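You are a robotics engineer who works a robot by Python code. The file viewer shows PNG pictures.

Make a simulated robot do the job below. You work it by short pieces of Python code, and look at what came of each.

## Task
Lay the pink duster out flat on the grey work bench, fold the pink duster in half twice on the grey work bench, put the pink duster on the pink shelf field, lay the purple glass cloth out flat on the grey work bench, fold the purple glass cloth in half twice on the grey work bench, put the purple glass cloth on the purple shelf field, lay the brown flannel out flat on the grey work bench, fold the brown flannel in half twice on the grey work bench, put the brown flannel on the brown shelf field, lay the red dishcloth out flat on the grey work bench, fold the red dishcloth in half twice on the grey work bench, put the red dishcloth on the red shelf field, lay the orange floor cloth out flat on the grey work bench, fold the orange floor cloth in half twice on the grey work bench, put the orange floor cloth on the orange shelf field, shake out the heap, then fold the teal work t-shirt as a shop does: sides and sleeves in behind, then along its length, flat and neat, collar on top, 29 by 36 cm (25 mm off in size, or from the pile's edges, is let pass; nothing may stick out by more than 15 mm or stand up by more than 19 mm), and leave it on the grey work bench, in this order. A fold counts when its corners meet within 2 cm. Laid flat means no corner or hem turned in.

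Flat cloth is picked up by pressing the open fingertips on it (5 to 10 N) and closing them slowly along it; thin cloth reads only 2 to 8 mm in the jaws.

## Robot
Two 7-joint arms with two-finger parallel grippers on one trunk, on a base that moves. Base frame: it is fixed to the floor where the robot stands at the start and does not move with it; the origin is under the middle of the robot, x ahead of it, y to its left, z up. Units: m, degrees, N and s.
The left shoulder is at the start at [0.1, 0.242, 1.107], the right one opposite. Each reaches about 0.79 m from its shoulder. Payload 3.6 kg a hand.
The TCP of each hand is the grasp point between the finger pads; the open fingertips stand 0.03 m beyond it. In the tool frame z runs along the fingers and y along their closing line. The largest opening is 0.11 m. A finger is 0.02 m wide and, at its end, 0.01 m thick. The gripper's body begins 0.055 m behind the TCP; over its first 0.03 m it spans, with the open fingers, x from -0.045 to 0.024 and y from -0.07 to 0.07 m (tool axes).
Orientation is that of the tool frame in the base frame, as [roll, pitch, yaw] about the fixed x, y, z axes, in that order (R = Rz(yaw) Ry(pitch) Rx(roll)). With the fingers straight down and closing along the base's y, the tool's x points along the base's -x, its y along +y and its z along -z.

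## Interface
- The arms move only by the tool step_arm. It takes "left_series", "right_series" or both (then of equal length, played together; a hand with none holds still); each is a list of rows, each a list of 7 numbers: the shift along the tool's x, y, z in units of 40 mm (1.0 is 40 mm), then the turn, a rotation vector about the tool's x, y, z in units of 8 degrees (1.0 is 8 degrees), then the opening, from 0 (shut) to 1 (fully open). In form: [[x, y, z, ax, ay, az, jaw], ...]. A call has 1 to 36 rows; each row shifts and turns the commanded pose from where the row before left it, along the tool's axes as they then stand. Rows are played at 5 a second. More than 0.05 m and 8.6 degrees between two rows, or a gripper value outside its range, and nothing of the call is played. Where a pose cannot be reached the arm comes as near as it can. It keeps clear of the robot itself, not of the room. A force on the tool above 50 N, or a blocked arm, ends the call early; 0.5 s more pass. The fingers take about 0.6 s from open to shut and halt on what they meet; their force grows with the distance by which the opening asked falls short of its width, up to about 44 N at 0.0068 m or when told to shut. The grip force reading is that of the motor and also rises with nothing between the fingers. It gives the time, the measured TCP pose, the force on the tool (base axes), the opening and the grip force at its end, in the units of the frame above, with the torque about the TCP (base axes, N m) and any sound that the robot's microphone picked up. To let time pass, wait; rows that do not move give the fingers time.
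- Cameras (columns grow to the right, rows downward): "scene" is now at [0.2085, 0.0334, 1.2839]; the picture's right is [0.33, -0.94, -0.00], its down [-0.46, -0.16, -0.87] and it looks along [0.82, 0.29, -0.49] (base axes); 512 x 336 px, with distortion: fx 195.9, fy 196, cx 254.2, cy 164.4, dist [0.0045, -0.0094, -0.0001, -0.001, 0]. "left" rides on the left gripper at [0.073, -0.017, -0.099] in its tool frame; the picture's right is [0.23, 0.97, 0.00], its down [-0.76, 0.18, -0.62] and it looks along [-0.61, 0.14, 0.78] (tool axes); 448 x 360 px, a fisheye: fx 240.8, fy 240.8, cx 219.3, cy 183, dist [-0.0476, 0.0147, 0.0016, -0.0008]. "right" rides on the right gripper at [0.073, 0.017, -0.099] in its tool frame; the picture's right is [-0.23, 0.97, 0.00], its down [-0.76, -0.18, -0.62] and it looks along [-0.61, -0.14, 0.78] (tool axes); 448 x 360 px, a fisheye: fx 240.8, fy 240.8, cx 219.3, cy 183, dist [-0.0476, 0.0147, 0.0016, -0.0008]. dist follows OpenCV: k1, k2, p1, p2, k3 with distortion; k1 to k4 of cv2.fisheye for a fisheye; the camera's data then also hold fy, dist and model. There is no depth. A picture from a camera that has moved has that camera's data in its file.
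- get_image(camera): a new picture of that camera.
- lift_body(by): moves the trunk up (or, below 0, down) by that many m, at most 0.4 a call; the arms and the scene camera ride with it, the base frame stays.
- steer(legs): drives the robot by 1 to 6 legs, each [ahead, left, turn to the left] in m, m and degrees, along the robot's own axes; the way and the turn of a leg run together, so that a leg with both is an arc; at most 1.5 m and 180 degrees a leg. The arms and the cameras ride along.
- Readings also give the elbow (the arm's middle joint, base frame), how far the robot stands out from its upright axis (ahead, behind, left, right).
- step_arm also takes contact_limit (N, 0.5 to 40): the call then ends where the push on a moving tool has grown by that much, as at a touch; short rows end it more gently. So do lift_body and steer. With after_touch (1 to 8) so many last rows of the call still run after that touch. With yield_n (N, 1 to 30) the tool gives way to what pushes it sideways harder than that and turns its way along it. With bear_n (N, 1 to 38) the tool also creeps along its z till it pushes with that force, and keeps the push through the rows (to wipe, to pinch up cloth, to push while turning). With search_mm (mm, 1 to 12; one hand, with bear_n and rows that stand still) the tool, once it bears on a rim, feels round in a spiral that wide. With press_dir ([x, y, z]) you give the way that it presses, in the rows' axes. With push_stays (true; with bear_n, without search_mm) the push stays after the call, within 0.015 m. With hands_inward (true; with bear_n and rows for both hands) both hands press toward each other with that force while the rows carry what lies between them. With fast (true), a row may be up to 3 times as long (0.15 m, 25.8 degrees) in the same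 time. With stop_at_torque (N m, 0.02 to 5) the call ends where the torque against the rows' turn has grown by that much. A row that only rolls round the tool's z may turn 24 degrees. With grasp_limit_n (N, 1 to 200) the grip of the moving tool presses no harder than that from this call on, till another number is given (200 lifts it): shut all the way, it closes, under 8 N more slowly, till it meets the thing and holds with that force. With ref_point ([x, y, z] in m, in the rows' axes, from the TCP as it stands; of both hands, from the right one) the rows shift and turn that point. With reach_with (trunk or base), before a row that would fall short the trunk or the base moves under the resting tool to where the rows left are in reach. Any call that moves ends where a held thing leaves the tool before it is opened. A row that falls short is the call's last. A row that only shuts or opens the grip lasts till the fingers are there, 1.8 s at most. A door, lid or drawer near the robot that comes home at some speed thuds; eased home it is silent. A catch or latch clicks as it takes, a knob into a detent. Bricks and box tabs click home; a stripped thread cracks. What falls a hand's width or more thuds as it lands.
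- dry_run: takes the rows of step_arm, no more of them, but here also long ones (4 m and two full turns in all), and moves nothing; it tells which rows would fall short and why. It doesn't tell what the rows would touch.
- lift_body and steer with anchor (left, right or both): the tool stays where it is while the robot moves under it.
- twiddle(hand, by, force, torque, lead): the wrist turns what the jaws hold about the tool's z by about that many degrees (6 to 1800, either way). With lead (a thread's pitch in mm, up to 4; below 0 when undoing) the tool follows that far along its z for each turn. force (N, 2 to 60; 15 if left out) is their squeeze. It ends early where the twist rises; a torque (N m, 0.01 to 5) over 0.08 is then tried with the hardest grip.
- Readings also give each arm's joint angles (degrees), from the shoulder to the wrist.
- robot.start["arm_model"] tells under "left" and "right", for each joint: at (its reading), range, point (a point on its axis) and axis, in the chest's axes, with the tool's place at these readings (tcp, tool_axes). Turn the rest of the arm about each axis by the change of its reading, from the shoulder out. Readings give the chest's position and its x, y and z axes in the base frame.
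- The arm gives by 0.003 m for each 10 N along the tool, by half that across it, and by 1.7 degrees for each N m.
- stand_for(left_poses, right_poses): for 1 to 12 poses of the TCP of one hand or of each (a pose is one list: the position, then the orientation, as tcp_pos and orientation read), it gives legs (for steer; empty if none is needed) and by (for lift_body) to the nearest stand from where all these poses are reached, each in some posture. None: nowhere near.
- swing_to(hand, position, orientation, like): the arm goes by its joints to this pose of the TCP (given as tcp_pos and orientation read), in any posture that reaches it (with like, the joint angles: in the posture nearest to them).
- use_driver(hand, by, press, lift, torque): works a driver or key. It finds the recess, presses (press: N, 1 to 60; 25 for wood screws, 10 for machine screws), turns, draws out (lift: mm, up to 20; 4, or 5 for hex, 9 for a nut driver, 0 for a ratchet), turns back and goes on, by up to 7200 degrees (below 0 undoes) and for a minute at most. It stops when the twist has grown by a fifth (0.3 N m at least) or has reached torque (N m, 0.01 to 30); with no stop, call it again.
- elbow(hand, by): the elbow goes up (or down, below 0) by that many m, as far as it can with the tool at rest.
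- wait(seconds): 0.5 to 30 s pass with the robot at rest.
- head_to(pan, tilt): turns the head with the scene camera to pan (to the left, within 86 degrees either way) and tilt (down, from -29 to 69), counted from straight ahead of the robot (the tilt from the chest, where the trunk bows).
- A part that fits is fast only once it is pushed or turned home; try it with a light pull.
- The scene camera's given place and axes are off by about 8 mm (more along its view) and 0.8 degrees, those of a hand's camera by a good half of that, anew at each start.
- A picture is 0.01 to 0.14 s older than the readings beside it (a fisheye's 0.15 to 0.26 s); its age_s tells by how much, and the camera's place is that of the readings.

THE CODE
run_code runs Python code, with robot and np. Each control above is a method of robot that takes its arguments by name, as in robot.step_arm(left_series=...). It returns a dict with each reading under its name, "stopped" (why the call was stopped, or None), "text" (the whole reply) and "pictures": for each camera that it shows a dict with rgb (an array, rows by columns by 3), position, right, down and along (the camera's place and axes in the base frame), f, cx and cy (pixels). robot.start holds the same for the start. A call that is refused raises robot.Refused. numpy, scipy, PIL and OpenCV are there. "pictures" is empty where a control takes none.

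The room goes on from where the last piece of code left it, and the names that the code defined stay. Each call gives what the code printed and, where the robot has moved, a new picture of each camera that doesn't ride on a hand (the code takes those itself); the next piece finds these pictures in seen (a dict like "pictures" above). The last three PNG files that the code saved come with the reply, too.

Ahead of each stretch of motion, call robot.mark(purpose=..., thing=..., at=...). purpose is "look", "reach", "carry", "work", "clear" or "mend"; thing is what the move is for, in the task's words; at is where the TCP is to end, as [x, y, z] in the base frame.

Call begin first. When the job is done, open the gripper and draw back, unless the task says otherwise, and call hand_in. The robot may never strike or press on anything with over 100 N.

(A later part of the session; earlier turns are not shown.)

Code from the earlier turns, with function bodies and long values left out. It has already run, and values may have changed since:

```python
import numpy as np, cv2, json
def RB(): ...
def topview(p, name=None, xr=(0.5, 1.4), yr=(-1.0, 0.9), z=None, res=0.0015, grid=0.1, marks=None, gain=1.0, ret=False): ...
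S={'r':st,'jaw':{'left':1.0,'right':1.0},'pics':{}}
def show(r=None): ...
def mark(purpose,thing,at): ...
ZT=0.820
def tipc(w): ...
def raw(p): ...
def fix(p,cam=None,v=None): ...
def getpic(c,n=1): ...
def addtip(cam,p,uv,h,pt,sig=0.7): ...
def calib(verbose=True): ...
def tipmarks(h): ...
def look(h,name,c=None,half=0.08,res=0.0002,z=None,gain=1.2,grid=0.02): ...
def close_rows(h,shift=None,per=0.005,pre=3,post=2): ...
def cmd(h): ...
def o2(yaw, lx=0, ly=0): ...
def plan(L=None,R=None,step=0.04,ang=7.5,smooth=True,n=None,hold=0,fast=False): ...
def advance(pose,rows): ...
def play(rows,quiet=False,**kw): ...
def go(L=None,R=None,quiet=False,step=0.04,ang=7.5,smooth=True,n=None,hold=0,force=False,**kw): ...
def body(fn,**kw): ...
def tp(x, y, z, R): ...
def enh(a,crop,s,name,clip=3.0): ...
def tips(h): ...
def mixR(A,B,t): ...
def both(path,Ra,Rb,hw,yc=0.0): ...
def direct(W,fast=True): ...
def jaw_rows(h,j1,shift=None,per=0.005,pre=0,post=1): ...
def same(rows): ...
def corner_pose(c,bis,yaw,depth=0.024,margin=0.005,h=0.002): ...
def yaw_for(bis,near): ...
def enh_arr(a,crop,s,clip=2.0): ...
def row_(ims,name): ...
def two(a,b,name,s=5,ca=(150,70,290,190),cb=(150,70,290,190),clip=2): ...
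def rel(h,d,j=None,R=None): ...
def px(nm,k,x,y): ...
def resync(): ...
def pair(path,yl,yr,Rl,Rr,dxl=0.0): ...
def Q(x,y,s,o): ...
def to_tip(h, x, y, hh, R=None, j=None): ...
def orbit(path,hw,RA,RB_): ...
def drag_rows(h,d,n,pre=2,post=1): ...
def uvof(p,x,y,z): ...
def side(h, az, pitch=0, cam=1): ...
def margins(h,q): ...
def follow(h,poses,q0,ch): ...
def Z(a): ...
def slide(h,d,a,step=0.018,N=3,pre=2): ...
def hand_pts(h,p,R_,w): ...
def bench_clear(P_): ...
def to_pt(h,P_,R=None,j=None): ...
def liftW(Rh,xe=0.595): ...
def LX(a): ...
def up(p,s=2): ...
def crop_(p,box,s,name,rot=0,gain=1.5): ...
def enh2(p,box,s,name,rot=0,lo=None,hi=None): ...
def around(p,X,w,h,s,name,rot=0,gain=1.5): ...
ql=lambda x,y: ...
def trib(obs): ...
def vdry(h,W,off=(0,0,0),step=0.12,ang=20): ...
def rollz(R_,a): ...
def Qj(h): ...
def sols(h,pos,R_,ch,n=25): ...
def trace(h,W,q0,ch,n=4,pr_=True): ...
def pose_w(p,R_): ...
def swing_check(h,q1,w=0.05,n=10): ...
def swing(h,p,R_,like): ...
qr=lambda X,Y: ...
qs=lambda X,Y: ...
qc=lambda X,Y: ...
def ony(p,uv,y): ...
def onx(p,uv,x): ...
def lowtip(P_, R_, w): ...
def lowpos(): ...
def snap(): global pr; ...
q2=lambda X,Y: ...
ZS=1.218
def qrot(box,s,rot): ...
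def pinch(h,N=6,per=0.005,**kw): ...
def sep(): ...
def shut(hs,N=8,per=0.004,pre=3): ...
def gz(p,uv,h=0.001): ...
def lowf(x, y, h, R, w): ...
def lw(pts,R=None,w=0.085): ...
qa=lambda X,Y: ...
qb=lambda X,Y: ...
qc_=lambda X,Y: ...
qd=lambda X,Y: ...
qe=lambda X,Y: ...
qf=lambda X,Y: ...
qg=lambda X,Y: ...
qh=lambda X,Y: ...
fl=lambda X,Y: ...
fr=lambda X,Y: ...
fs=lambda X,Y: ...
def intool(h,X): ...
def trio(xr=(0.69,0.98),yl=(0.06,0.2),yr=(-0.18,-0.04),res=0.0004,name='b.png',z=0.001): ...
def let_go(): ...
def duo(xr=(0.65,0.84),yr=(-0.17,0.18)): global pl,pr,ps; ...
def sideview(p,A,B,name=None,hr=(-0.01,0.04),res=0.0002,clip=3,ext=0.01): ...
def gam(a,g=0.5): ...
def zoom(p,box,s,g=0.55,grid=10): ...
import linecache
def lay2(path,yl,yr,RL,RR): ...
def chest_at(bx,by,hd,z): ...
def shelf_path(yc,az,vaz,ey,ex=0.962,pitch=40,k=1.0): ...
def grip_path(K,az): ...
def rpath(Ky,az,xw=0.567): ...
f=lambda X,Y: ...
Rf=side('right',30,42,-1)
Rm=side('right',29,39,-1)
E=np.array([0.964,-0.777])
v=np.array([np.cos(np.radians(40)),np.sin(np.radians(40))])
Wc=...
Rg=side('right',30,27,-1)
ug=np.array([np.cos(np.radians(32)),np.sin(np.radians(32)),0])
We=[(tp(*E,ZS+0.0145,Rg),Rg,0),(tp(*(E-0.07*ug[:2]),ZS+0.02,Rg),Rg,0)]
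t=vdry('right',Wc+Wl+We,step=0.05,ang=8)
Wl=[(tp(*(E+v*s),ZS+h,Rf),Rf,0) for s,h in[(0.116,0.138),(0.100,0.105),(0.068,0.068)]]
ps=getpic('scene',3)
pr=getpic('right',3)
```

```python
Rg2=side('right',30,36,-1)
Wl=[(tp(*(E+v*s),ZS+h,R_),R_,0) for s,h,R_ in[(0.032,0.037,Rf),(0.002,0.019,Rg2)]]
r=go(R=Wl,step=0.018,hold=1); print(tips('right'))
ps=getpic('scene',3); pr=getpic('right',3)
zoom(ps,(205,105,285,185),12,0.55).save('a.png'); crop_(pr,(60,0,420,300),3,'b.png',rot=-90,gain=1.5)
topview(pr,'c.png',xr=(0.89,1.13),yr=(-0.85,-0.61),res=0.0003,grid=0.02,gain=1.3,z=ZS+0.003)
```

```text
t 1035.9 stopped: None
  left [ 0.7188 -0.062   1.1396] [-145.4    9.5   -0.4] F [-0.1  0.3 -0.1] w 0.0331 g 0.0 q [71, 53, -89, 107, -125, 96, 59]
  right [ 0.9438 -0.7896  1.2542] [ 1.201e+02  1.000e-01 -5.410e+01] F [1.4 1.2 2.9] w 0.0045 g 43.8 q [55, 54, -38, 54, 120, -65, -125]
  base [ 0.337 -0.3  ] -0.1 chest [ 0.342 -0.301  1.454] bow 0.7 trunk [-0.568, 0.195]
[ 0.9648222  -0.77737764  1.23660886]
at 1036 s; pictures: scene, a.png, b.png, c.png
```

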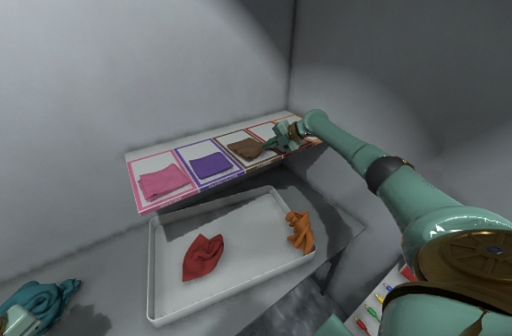

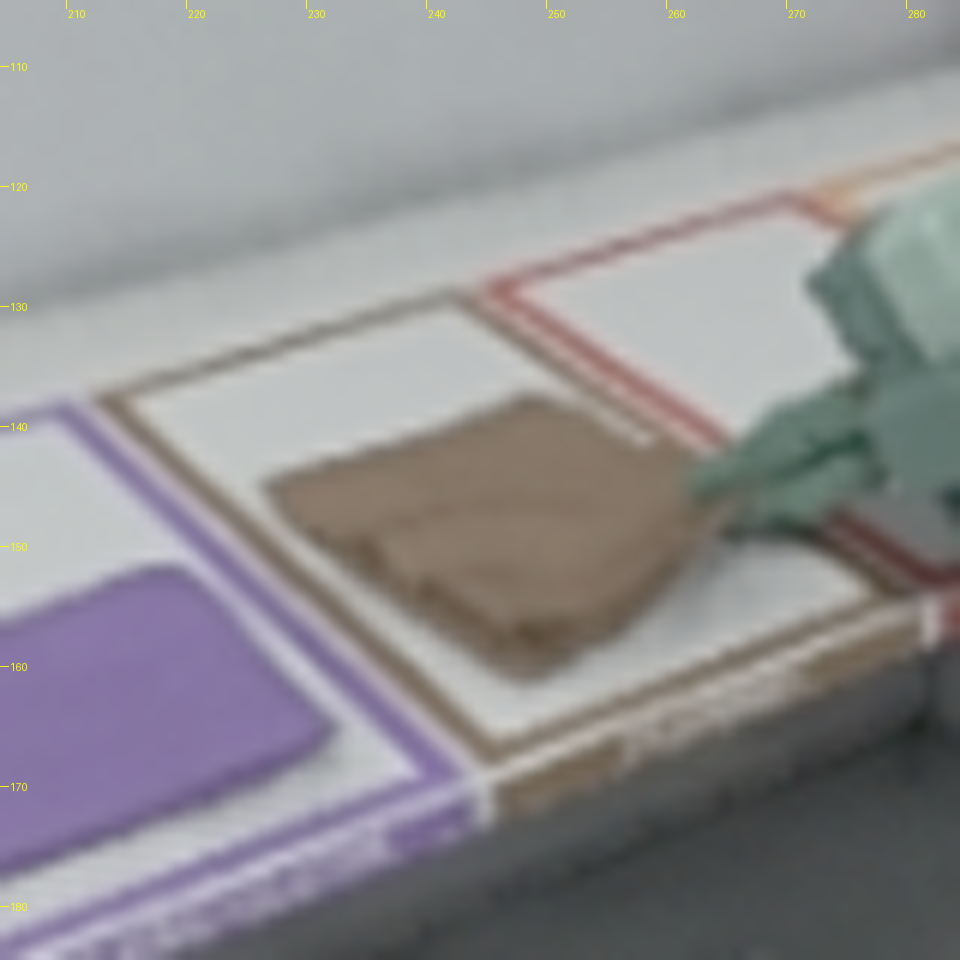

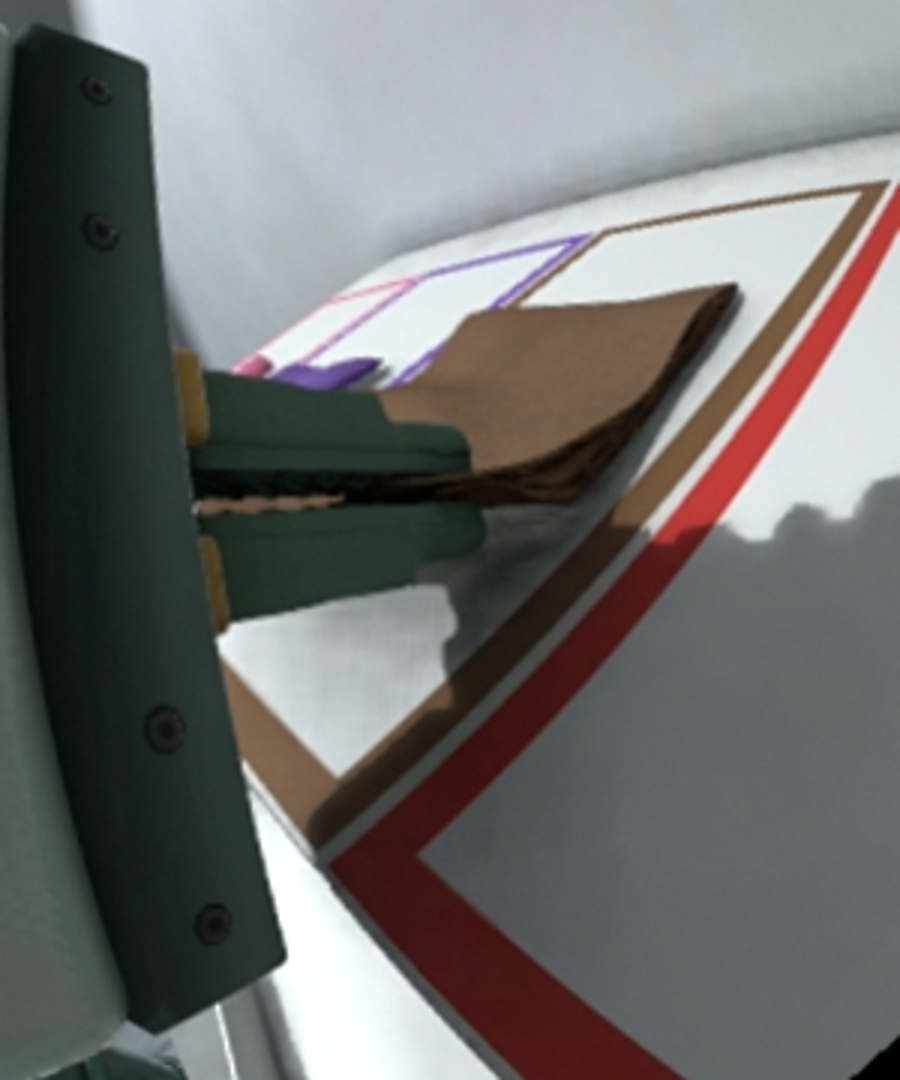

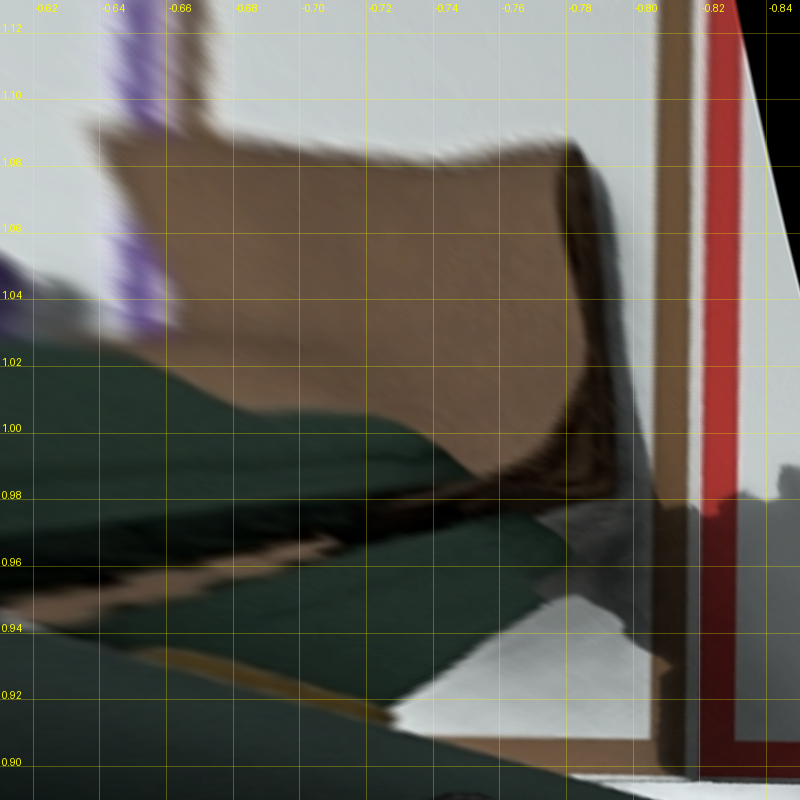

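```python
E2=np.array([0.960,-0.779,ZS+0.0145])
go(R=[to_pt('right',E2,Rg,0)],step=0.012,quiet=True)
mark('clear','brown flannel',tp(*(E2-0.08*ug+[0,0,0.03]),Rg))
go(R=[to_pt('right',E2+[0,0,0.003],Rg,0.014/0.11)],hold=1,quiet=True)
Rv=side('right',25,38,-1)
r=go(R=[to_pt('right',E2-0.04*ug+[0,0,0.003],Rg,0.014/0.11),to_pt('right',E2-0.06*ug+[0,0,0.008],Rg,0.014/0.11),to_pt('right',E2-0.07*ug+[0,0.0,0.03],Rv,0.03/0.11)],step=0.012,hold=1)
ps=getpic('scene',4); pr=getpic('right',4)
zoom(ps,(205,105,285,185),12,0.55).save('a.png')
crop_(pr,(120,0,440,240),4,'b.png',rot=-90,gain=1.5)
topview(pr,'c.png',xr=(0.89,1.13),yr=(-0.85,-0.61),res=0.0003,grid=0.02,gain=1.5,z=ZS+0.003)
```

```text
t 1039.8 stopped: None
  left [ 0.7189 -0.0624  1.1398] [-145.4    9.5   -0.4] F [0.5 0.5 0.6] w 0.0331 g 0.0 q [72, 53, -89, 107, -125, 97, 59]
  right [ 0.8792 -0.8271  1.2812] [ 1.152e+02  1.000e-01 -5.190e+01] F [-0.4  0.  -0.6] w 0.0299 g 0.0 q [45, 70, -37, 72, 122, -60, -115]
  base [ 0.337 -0.301] -0.1 chest [ 0.343 -0.303  1.453] bow 0.7 trunk [-0.568, 0.195]
at 1040 s; pictures: scene, a.png, b.png, c.png
```

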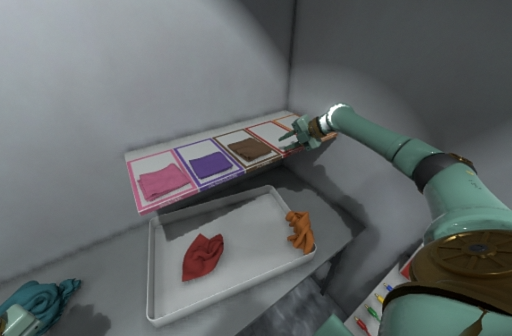

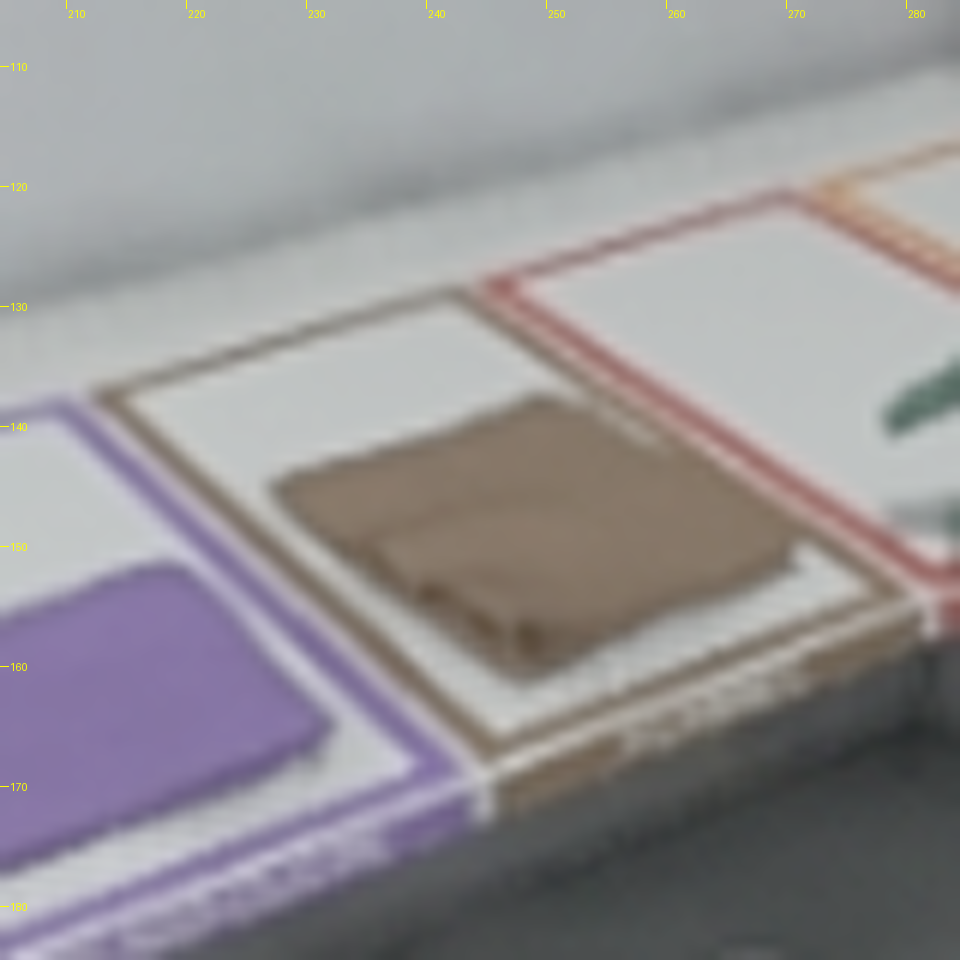

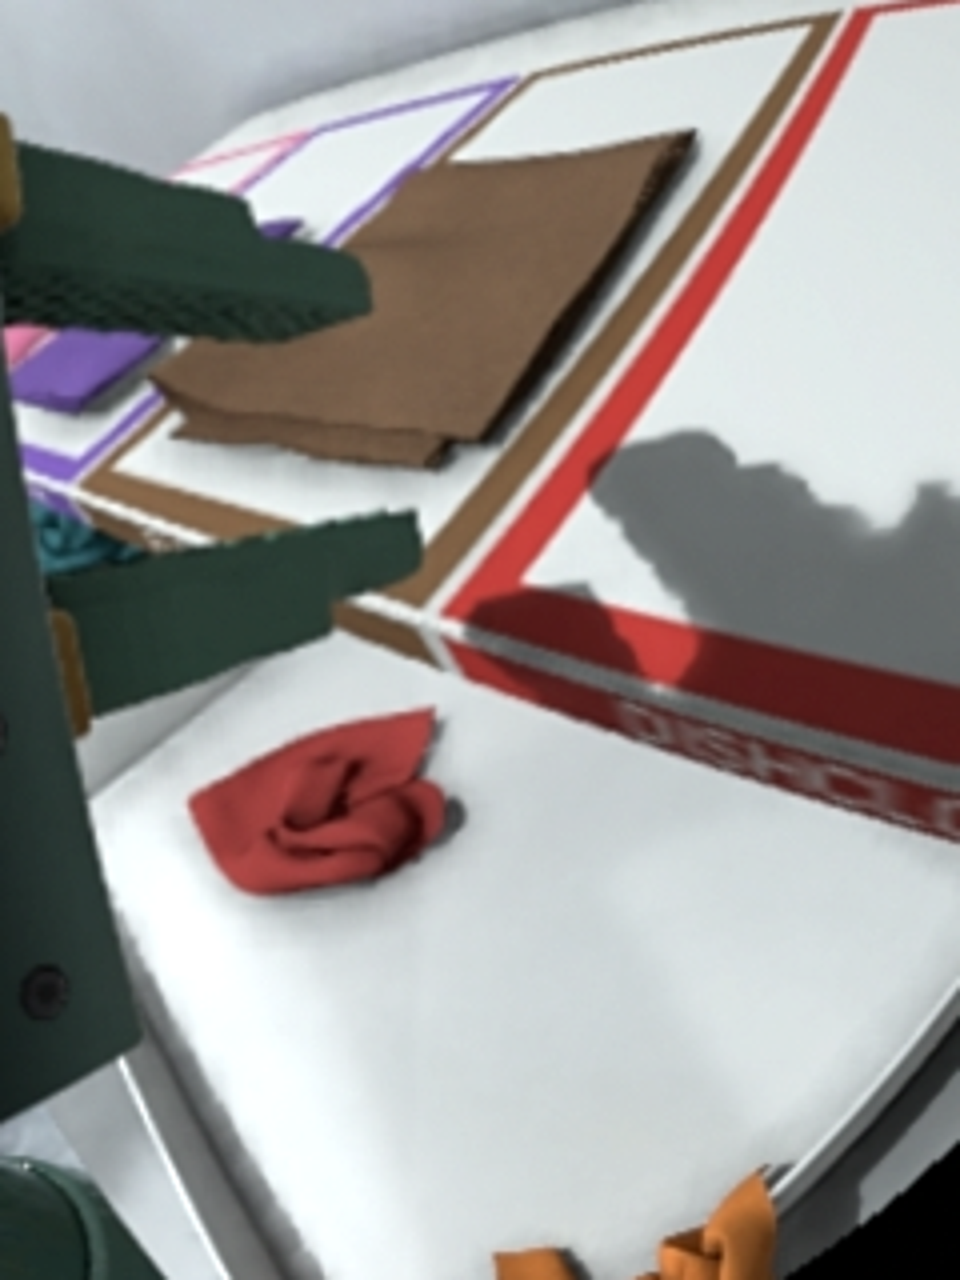

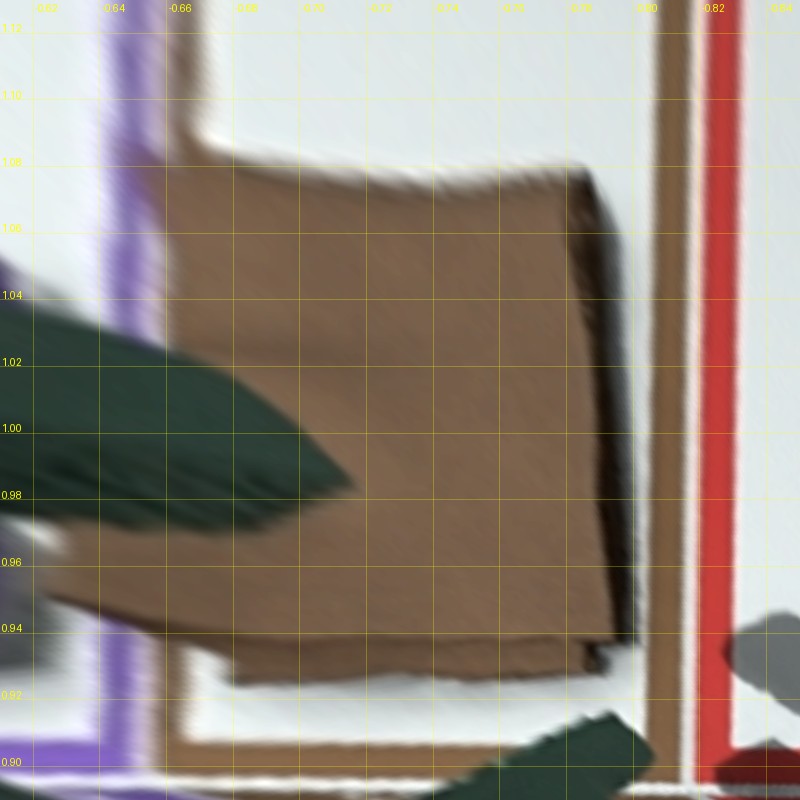

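```python
Rp=o2(20,22); R1=mixR(Rv,Rp,0.5)
mark('work','brown flannel',tp(0.94,-0.683,ZS+0.012,Rp))
W=[(tp(0.905,-0.76,ZS+0.07,R1),R1,0.1),(tp(0.925,-0.69,ZS+0.065,Rp),Rp,0.0)]
r=go(R=W,step=0.035,hold=1)
ps=getpic('scene',6); pr=getpic('right',6)
zoom(ps,(205,105,285,185),12,0.55).save('a.png')
zoom(pr,(90,40,350,260),4,0.6).save('b.png')
```

```text
t 1043.3 stopped: None
  left [ 0.7185 -0.0625  1.1399] [-145.4    9.4   -0.4] F [-0.1 -0.4  0.7] w 0.0331 g 0.0 q [71, 53, -89, 107, -125, 96, 59]
  right [ 0.9134 -0.6892  1.311 ] [21.4 20.6 -7.9] F [ 0.1 -0.8 -0.1] w 0.0001 g 33.9 q [76, 51, -60, 78, 101, -104, 34]
  base [ 0.337 -0.301] -0.1 chest [ 0.342 -0.301  1.454] bow 0.7 trunk [-0.568, 0.195]
at 1043 s; pictures: scene, a.png, b.png
```

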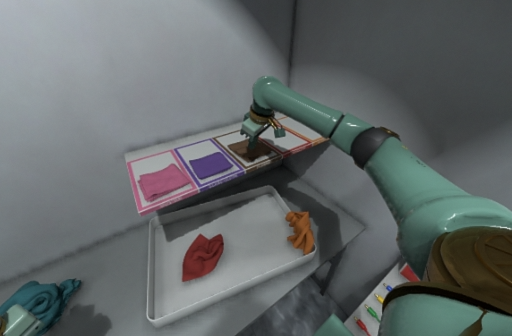

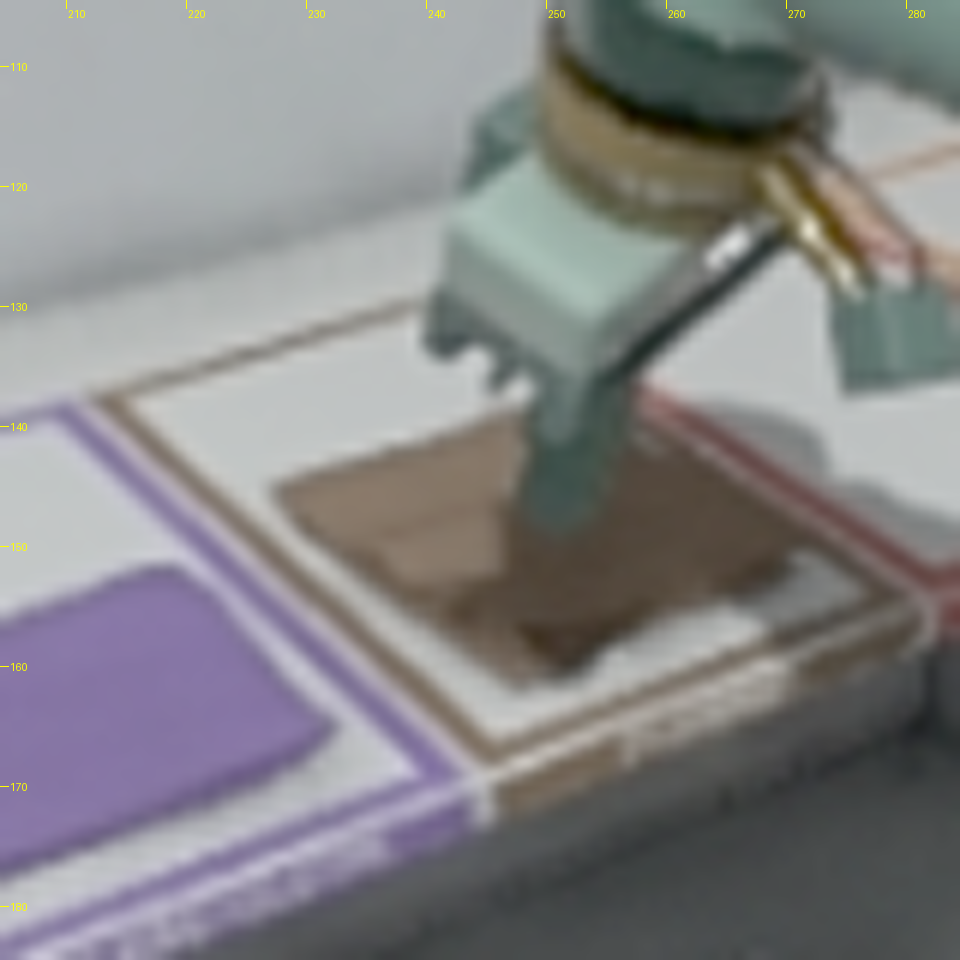

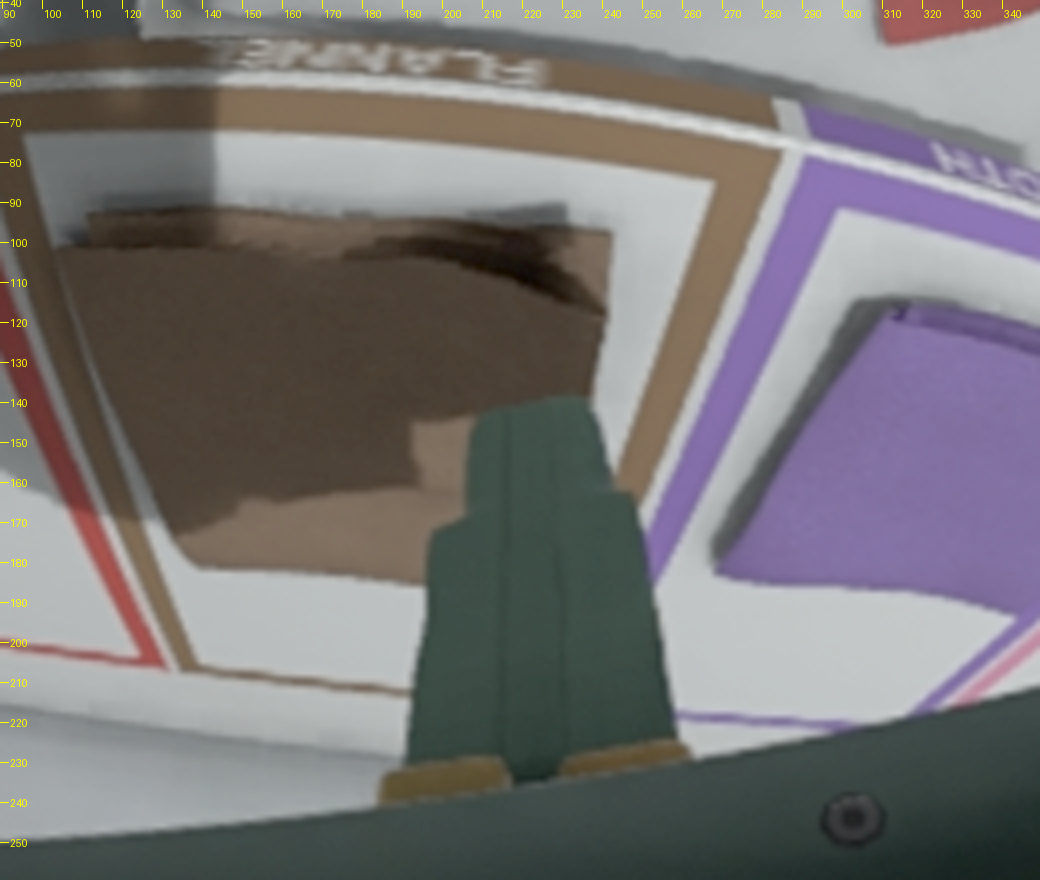

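```python
print(trib([(pr,(240.5,118)),(ps,(247.3,156.3))]),trib([(pr,(242,97)),(ps,(247.7,161.7))]))
print(gz(pr,[(242,97),(103,101),(111,93)],ZS-ZT+0.003).round(4))
for h in(0.015,0.02,0.025,0.03): print(h,gz(pr,[(240.5,118)],ZS-ZT+h).round(4))
```

```text
(array([ 0.9285, -0.6767,  1.2446]), array([1.4, 0.3])) (array([ 0.925 , -0.6757,  1.2235]), array([1.4, 0.3]))
[[ 0.9256 -0.6758  1.221 ]
 [ 0.9403 -0.7982  1.221 ]
 [ 0.9307 -0.7878  1.221 ]]
0.015 [[ 0.9383 -0.6749  1.233 ]]
0.02 [[ 0.9334 -0.6759  1.238 ]]
0.025 [[ 0.9286 -0.6768  1.243 ]]
0.03 [[ 0.9237 -0.6777  1.248 ]]
at 1043 s; pictures: none, as the robot has not moved
```

```python
Rp=o2(8,8)
go(R=[to_pt('right',(0.945,-0.6815,ZS+0.034),Rp,0)],step=0.025,quiet=True)
r=go(R=[rel('right',(0,0,-0.030))],step=0.008,contact_limit=4); print(tips('right'))
pr=getpic('right',4); zoom(pr,(90,40,350,260),4,0.6).save('a.png')
S['cmd'].pop('right',None)
mark('clear','brown flannel',tp(0.91,-0.68,ZS+0.06,Rp))
r=go(R=[rel('right',(0,0,0.025)),rel('right',(-0.025,0,0.055))],step=0.025,hold=1)
ps=getpic('scene',6); pr=getpic('right',6)
zoom(ps,(205,105,285,185),12,0.55).save('c.png')
zoom(pr,(90,40,350,260),4,0.6).save('b.png')
```

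```text
t 1046.4 stopped: stopped in row 4 (right hand): the force on the tool changed by as much as was asked; the commanded pose now lies on the row's line, as far along as the tool got
  left [ 0.7187 -0.0622  1.1397] [-145.4    9.5   -0.4] F [ 0.2  0.6 -0.4] w 0.0331 g 0.0 q [71, 53, -89, 107, -125, 96, 59]
  right [ 0.9392 -0.6813  1.256 ] [ 8.4  7.7 -1.4] F [ 0.3 -0.1  1.2] w 0.0001 g 33.8 q [79, 35, -64, 50, 104, -110, 38]
  base [ 0.337 -0.301] -0.1 chest [ 0.342 -0.301  1.454] bow 0.7 trunk [-0.568, 0.195]
[ 0.94329584 -0.68142089  1.22627938]
t 1047.6 stopped: None
  left [ 0.7193 -0.062   1.1394] [-145.4    9.5   -0.4] F [-0.   0.3 -0.1] w 0.0331 g 0.1 q [71, 53, -89, 107, -125, 96, 59]
  right [ 0.916  -0.6805  1.308 ] [ 8.2  7.7 -1.2] F [ 0.3 -0.4 -0.7] w 0.0001 g 33.7 q [83, 41, -64, 60, 113, -120, 48]
  base [ 0.337 -0.3  ] -0.1 chest [ 0.342 -0.301  1.454] bow 0.7 trunk [-0.568, 0.195]
at 1048 s; pictures: scene, a.png, c.png, b.png
```

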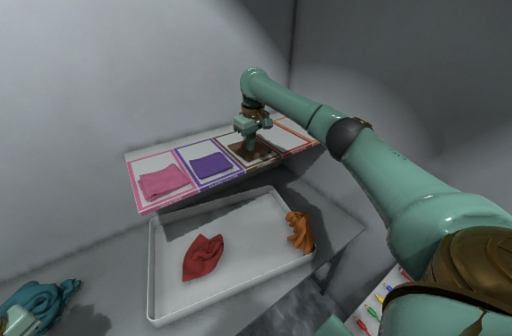

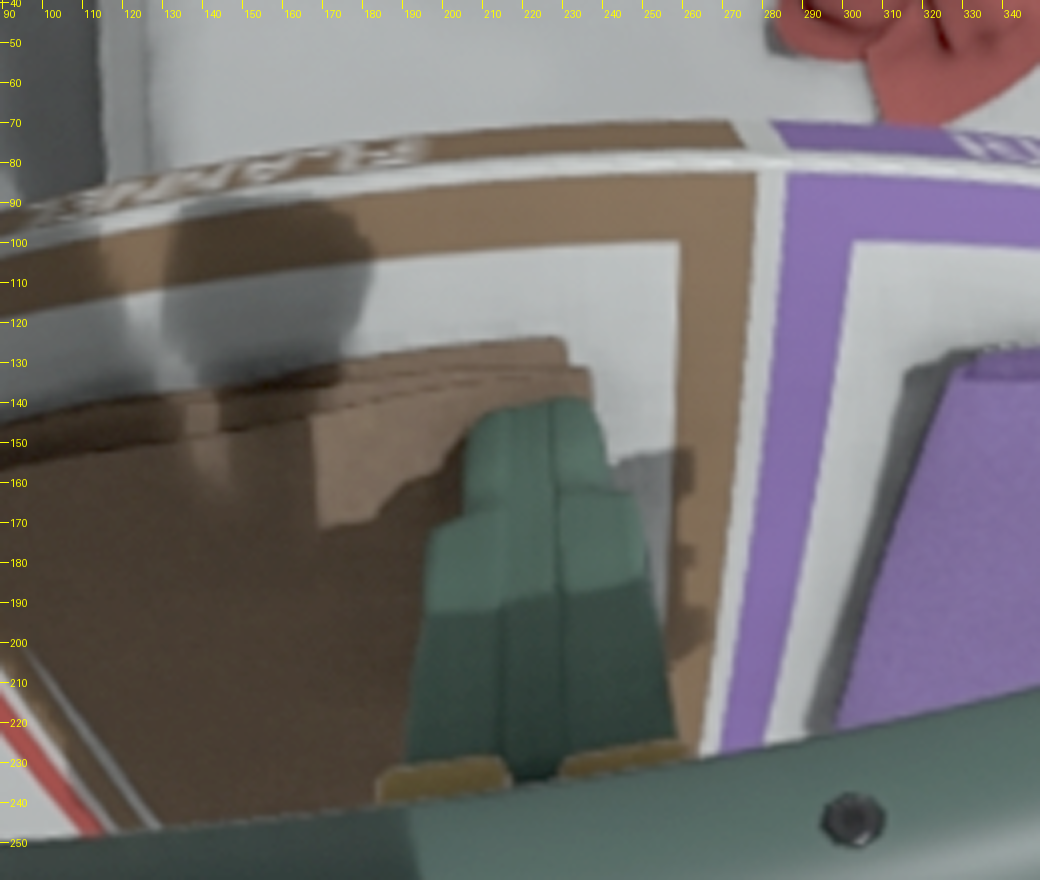

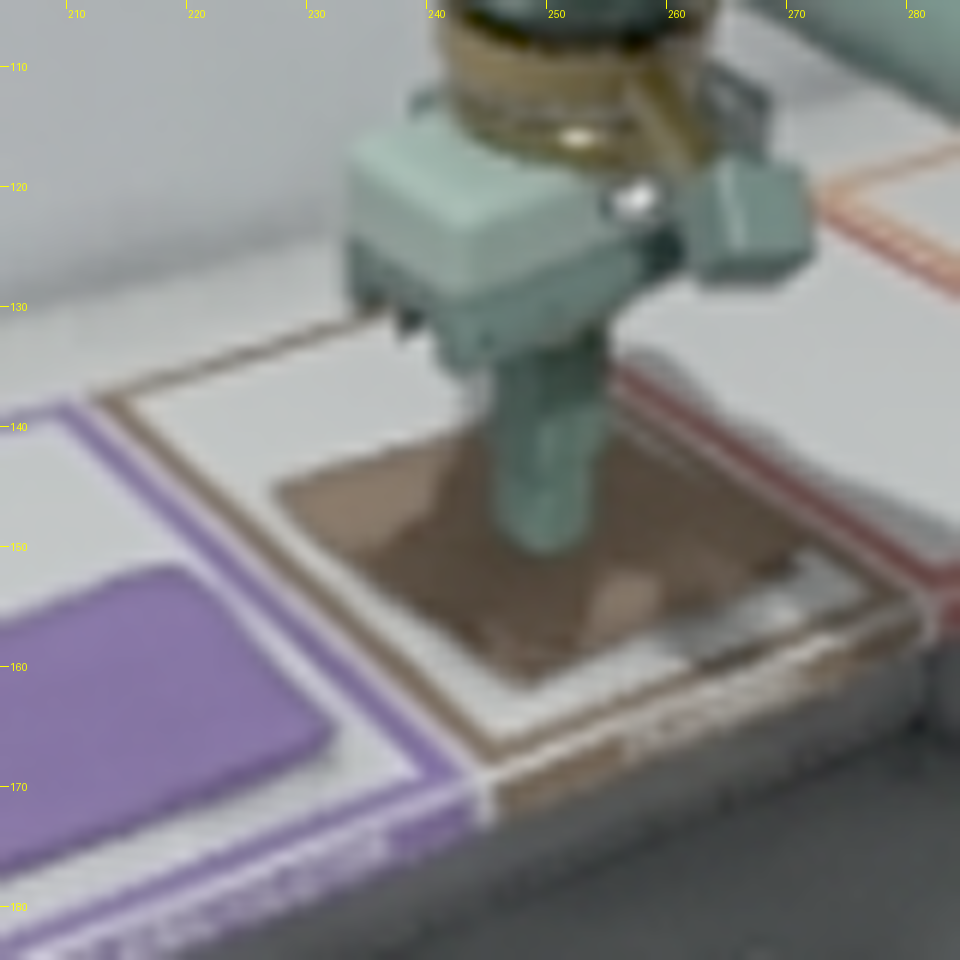

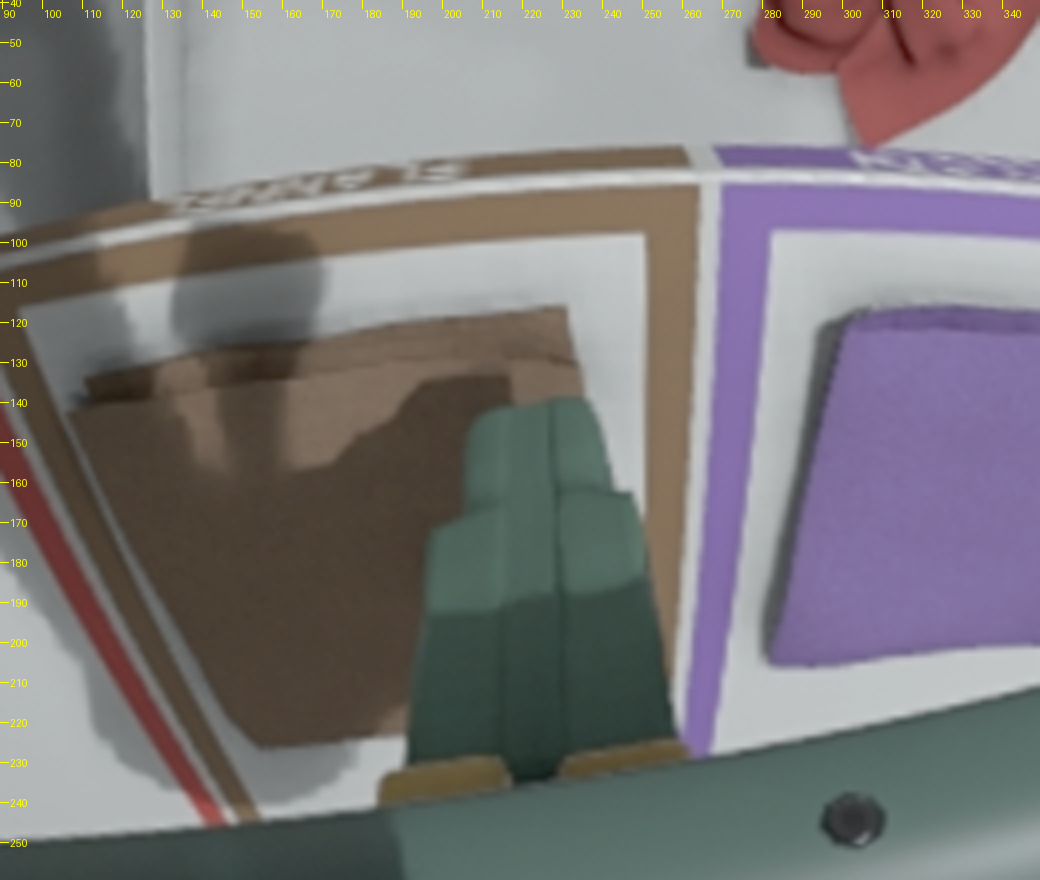

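```python
print(gz(pr,[(231,116),(110,134)],ZS-ZT+0.003).round(4),gz(pr,[(106,142)],ZS-ZT+0.006).round(4),[gz(pr,[(234,131)],ZS-ZT+h).round(4) for h in(0.01,0.015)])
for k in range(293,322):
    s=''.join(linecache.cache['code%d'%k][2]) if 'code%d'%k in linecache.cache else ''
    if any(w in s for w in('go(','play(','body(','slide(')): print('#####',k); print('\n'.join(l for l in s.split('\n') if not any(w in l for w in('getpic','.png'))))
ps=getpic('scene',8); zoom(ps,(165,215,245,295),12,0.7).save('a.png')
topview(ps,'b.png',xr=(0.62,1.25),yr=(-1.0,-0.15),res=0.0008,grid=0.05,gain=1.5,z=ZT+0.01)
```

```text
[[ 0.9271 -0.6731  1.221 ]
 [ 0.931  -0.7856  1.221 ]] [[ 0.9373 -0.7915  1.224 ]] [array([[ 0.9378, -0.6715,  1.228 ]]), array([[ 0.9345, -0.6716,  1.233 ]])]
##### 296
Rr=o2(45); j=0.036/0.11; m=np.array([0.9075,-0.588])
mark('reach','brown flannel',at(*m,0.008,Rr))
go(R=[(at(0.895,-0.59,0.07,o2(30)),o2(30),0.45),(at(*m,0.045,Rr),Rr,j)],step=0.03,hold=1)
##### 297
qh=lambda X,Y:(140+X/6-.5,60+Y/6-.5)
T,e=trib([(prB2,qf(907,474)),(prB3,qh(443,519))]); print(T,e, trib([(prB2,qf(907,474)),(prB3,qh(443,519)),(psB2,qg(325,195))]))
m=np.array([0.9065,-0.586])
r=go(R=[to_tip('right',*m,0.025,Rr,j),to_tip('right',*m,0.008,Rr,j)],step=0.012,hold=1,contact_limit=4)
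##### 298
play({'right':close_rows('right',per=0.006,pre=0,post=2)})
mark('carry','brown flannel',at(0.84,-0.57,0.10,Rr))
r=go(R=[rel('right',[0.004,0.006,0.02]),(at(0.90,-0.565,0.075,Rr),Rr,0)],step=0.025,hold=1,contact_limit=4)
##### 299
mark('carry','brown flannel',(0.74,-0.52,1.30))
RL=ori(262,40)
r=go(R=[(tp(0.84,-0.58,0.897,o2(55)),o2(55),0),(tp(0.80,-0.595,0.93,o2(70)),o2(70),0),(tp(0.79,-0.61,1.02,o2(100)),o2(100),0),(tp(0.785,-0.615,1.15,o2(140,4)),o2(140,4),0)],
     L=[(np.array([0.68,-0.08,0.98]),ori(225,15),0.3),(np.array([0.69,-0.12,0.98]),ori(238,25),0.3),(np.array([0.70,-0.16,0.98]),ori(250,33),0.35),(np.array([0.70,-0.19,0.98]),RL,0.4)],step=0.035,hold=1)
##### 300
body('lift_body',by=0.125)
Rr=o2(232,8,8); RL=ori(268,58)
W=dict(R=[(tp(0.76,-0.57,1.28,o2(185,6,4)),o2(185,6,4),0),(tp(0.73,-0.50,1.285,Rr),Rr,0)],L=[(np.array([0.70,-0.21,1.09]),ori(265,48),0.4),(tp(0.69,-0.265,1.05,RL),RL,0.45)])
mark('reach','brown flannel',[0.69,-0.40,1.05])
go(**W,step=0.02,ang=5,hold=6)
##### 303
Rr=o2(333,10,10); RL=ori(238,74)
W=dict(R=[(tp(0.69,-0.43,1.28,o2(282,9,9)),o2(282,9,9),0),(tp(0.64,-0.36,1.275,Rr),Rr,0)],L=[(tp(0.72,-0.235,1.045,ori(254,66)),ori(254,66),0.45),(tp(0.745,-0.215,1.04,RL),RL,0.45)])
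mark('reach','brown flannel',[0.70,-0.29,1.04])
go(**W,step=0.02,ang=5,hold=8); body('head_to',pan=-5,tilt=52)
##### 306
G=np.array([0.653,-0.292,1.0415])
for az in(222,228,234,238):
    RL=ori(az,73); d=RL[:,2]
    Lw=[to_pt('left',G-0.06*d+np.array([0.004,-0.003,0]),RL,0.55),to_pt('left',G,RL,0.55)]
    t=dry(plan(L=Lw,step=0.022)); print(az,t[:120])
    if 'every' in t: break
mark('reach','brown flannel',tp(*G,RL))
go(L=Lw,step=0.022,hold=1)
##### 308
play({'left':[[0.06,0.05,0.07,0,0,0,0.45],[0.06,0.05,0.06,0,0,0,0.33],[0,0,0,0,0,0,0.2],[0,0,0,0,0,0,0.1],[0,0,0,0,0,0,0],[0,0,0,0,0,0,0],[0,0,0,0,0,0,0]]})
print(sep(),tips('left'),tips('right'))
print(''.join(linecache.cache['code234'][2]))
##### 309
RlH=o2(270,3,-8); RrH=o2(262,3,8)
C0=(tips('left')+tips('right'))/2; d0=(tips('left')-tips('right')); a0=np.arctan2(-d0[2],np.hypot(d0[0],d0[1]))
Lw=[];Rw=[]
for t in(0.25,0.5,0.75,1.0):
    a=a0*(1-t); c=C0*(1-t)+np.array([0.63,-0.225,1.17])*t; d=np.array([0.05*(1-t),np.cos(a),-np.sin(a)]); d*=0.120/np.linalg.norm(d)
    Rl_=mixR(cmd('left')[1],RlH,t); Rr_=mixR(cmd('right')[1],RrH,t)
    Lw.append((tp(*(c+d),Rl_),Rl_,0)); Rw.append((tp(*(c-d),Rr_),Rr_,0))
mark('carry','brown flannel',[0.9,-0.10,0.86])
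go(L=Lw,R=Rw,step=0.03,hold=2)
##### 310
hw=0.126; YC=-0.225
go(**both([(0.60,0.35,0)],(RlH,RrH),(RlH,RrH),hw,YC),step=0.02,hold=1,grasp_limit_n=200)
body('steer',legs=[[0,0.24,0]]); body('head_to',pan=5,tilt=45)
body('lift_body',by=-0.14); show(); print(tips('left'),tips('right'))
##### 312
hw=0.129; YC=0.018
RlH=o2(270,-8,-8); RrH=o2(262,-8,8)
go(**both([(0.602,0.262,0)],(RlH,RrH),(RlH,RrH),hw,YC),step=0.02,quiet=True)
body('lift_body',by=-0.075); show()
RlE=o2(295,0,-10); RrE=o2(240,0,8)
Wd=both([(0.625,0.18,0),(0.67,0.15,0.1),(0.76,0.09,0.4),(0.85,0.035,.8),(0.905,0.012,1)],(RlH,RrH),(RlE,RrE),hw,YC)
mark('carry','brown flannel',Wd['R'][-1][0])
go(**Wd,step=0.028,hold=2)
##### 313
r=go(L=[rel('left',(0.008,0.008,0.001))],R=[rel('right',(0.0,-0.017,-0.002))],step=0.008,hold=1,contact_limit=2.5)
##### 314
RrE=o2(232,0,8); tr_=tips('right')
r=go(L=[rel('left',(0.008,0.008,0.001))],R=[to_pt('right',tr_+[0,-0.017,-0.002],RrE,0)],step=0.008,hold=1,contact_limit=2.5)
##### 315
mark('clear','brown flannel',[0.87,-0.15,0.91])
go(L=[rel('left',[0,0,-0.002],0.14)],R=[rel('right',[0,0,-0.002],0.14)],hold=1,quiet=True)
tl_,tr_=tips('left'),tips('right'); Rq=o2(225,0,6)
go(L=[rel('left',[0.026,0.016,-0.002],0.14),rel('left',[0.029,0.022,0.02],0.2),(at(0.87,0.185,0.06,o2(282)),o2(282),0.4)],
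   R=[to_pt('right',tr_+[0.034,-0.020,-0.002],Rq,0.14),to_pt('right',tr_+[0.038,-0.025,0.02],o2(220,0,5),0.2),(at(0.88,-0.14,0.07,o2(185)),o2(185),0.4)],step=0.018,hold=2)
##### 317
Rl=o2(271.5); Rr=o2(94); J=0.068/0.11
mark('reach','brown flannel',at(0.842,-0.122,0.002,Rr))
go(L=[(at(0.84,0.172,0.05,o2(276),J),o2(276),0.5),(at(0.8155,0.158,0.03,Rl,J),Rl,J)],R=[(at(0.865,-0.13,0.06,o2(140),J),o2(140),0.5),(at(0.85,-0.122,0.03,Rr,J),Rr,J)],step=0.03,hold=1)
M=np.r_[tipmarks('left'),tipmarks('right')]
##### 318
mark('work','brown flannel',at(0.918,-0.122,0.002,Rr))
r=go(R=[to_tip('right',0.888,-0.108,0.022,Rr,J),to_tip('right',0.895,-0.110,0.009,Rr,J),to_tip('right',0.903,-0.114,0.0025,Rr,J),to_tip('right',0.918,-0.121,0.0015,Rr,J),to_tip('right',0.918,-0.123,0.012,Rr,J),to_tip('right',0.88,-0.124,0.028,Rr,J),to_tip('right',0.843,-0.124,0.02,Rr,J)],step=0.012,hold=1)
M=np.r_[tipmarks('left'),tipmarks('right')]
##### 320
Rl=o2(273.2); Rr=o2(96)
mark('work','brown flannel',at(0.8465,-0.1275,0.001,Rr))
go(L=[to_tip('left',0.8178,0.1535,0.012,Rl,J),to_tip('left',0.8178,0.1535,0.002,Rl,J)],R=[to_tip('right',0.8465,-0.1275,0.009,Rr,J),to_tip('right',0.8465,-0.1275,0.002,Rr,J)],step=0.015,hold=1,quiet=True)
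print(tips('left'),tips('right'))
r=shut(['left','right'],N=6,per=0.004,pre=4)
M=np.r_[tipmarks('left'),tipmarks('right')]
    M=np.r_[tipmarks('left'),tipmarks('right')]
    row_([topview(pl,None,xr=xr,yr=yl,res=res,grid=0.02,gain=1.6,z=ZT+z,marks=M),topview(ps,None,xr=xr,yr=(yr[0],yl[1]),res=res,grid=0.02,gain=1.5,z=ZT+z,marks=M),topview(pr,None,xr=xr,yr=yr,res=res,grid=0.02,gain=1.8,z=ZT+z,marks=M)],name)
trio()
at 1048 s; pictures: a.png, b.png
```

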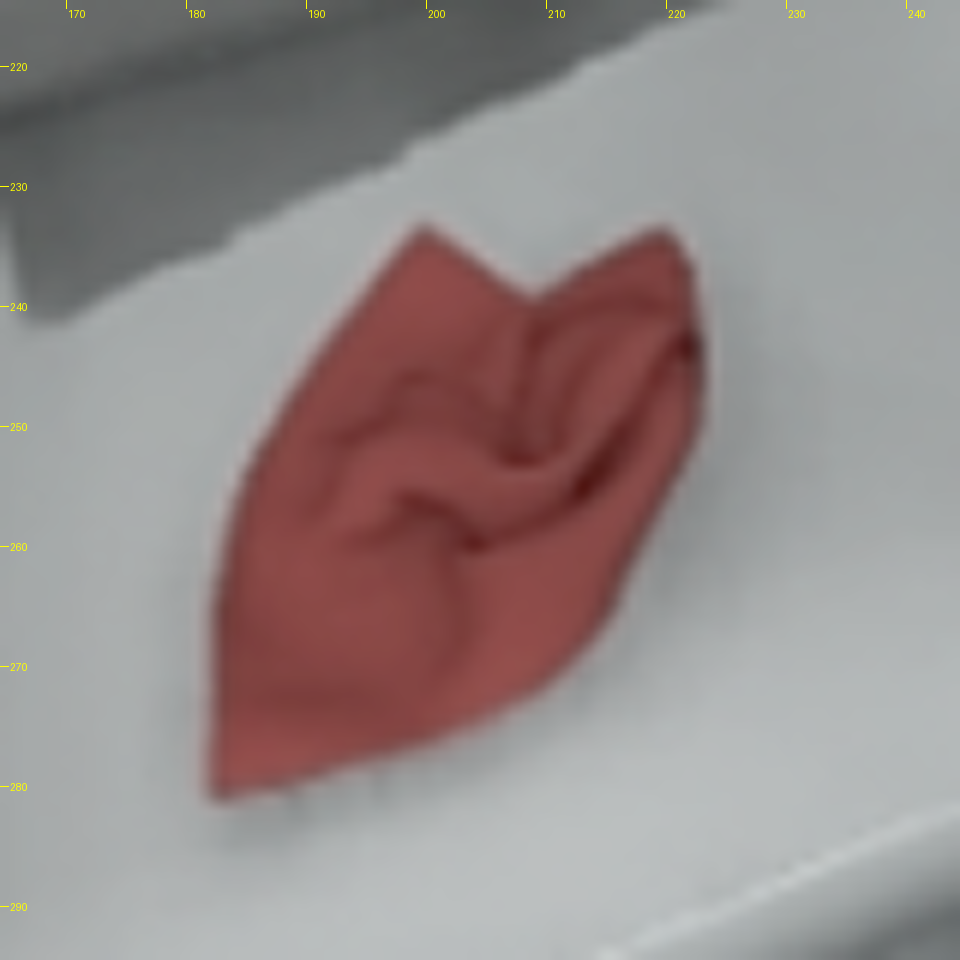

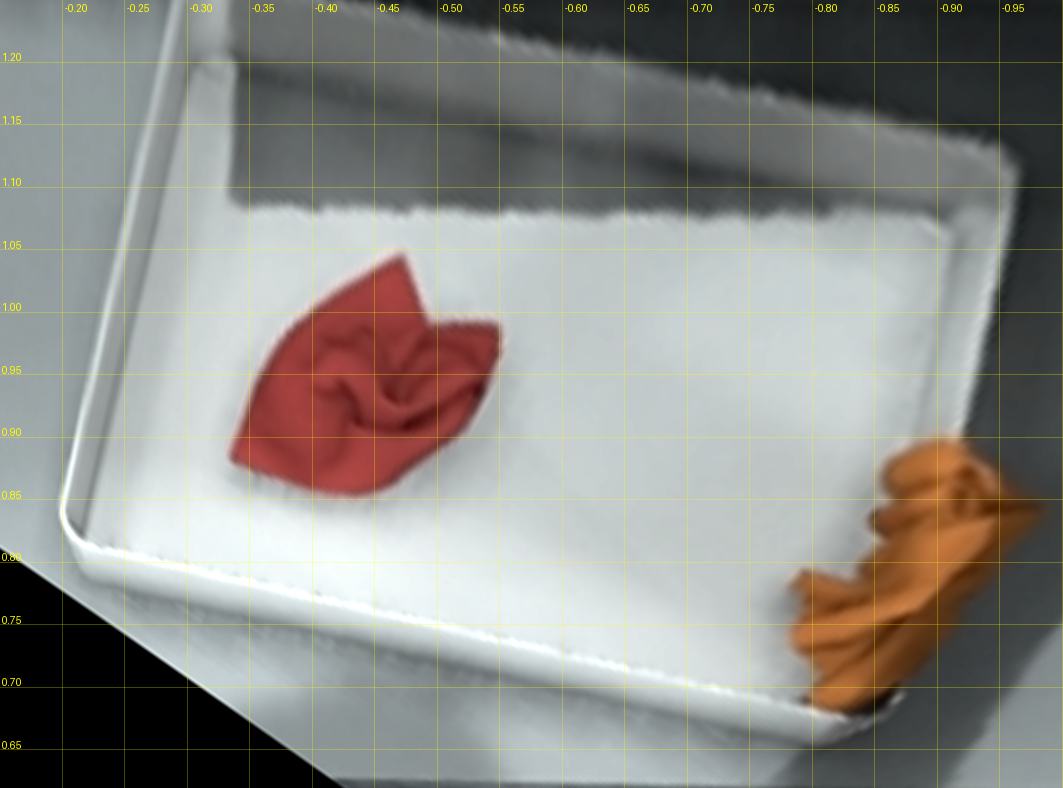

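```python
psR0=ps
mark('reach','red dishcloth',(0.88,-0.345,0.87))
go(R=[(tp(0.83,-0.60,1.27,o2(12,4)),o2(12,4),0.2),(tp(0.78,-0.47,1.22,o2(20)),o2(20),0.4),(tp(0.785,-0.40,1.17,o2(20)),o2(20),0.5)],step=0.04,quiet=True)
body('lift_body',by=-0.20); body('head_to',pan=-5,tilt=45); show()
ps=getpic('scene',6); pr=getpic('right',6); pl=getpic('left',3); prR1=pr; psR1=ps
zoom(pr,(0,0,448,360),3,0.7,grid=20).save('a.png'); zoom(ps,(200,120,340,230),8,0.7).save('b.png')
```

```text
t 1054.4 stopped: None
  left [ 0.7209 -0.0615  0.9381] [-145.4    9.5   -0.4] F [ 0.3 -0.4  0. ] w 0.0331 g 0.0 q [67, 56, -80, 114, -132, 102, 60]
  right [ 0.7872 -0.4005  1.0008] [20.1 -0.   0.3] F [0.3 0.2 0.5] w 0.055 g 0.1 q [90, 28, -95, 101, 115, -100, 84]
  base [ 0.337 -0.301] -0.1 chest [ 0.371 -0.301  1.256] bow 5.3 trunk [-0.368, 0.395]
at 1054 s; pictures: scene, a.png, b.png
```

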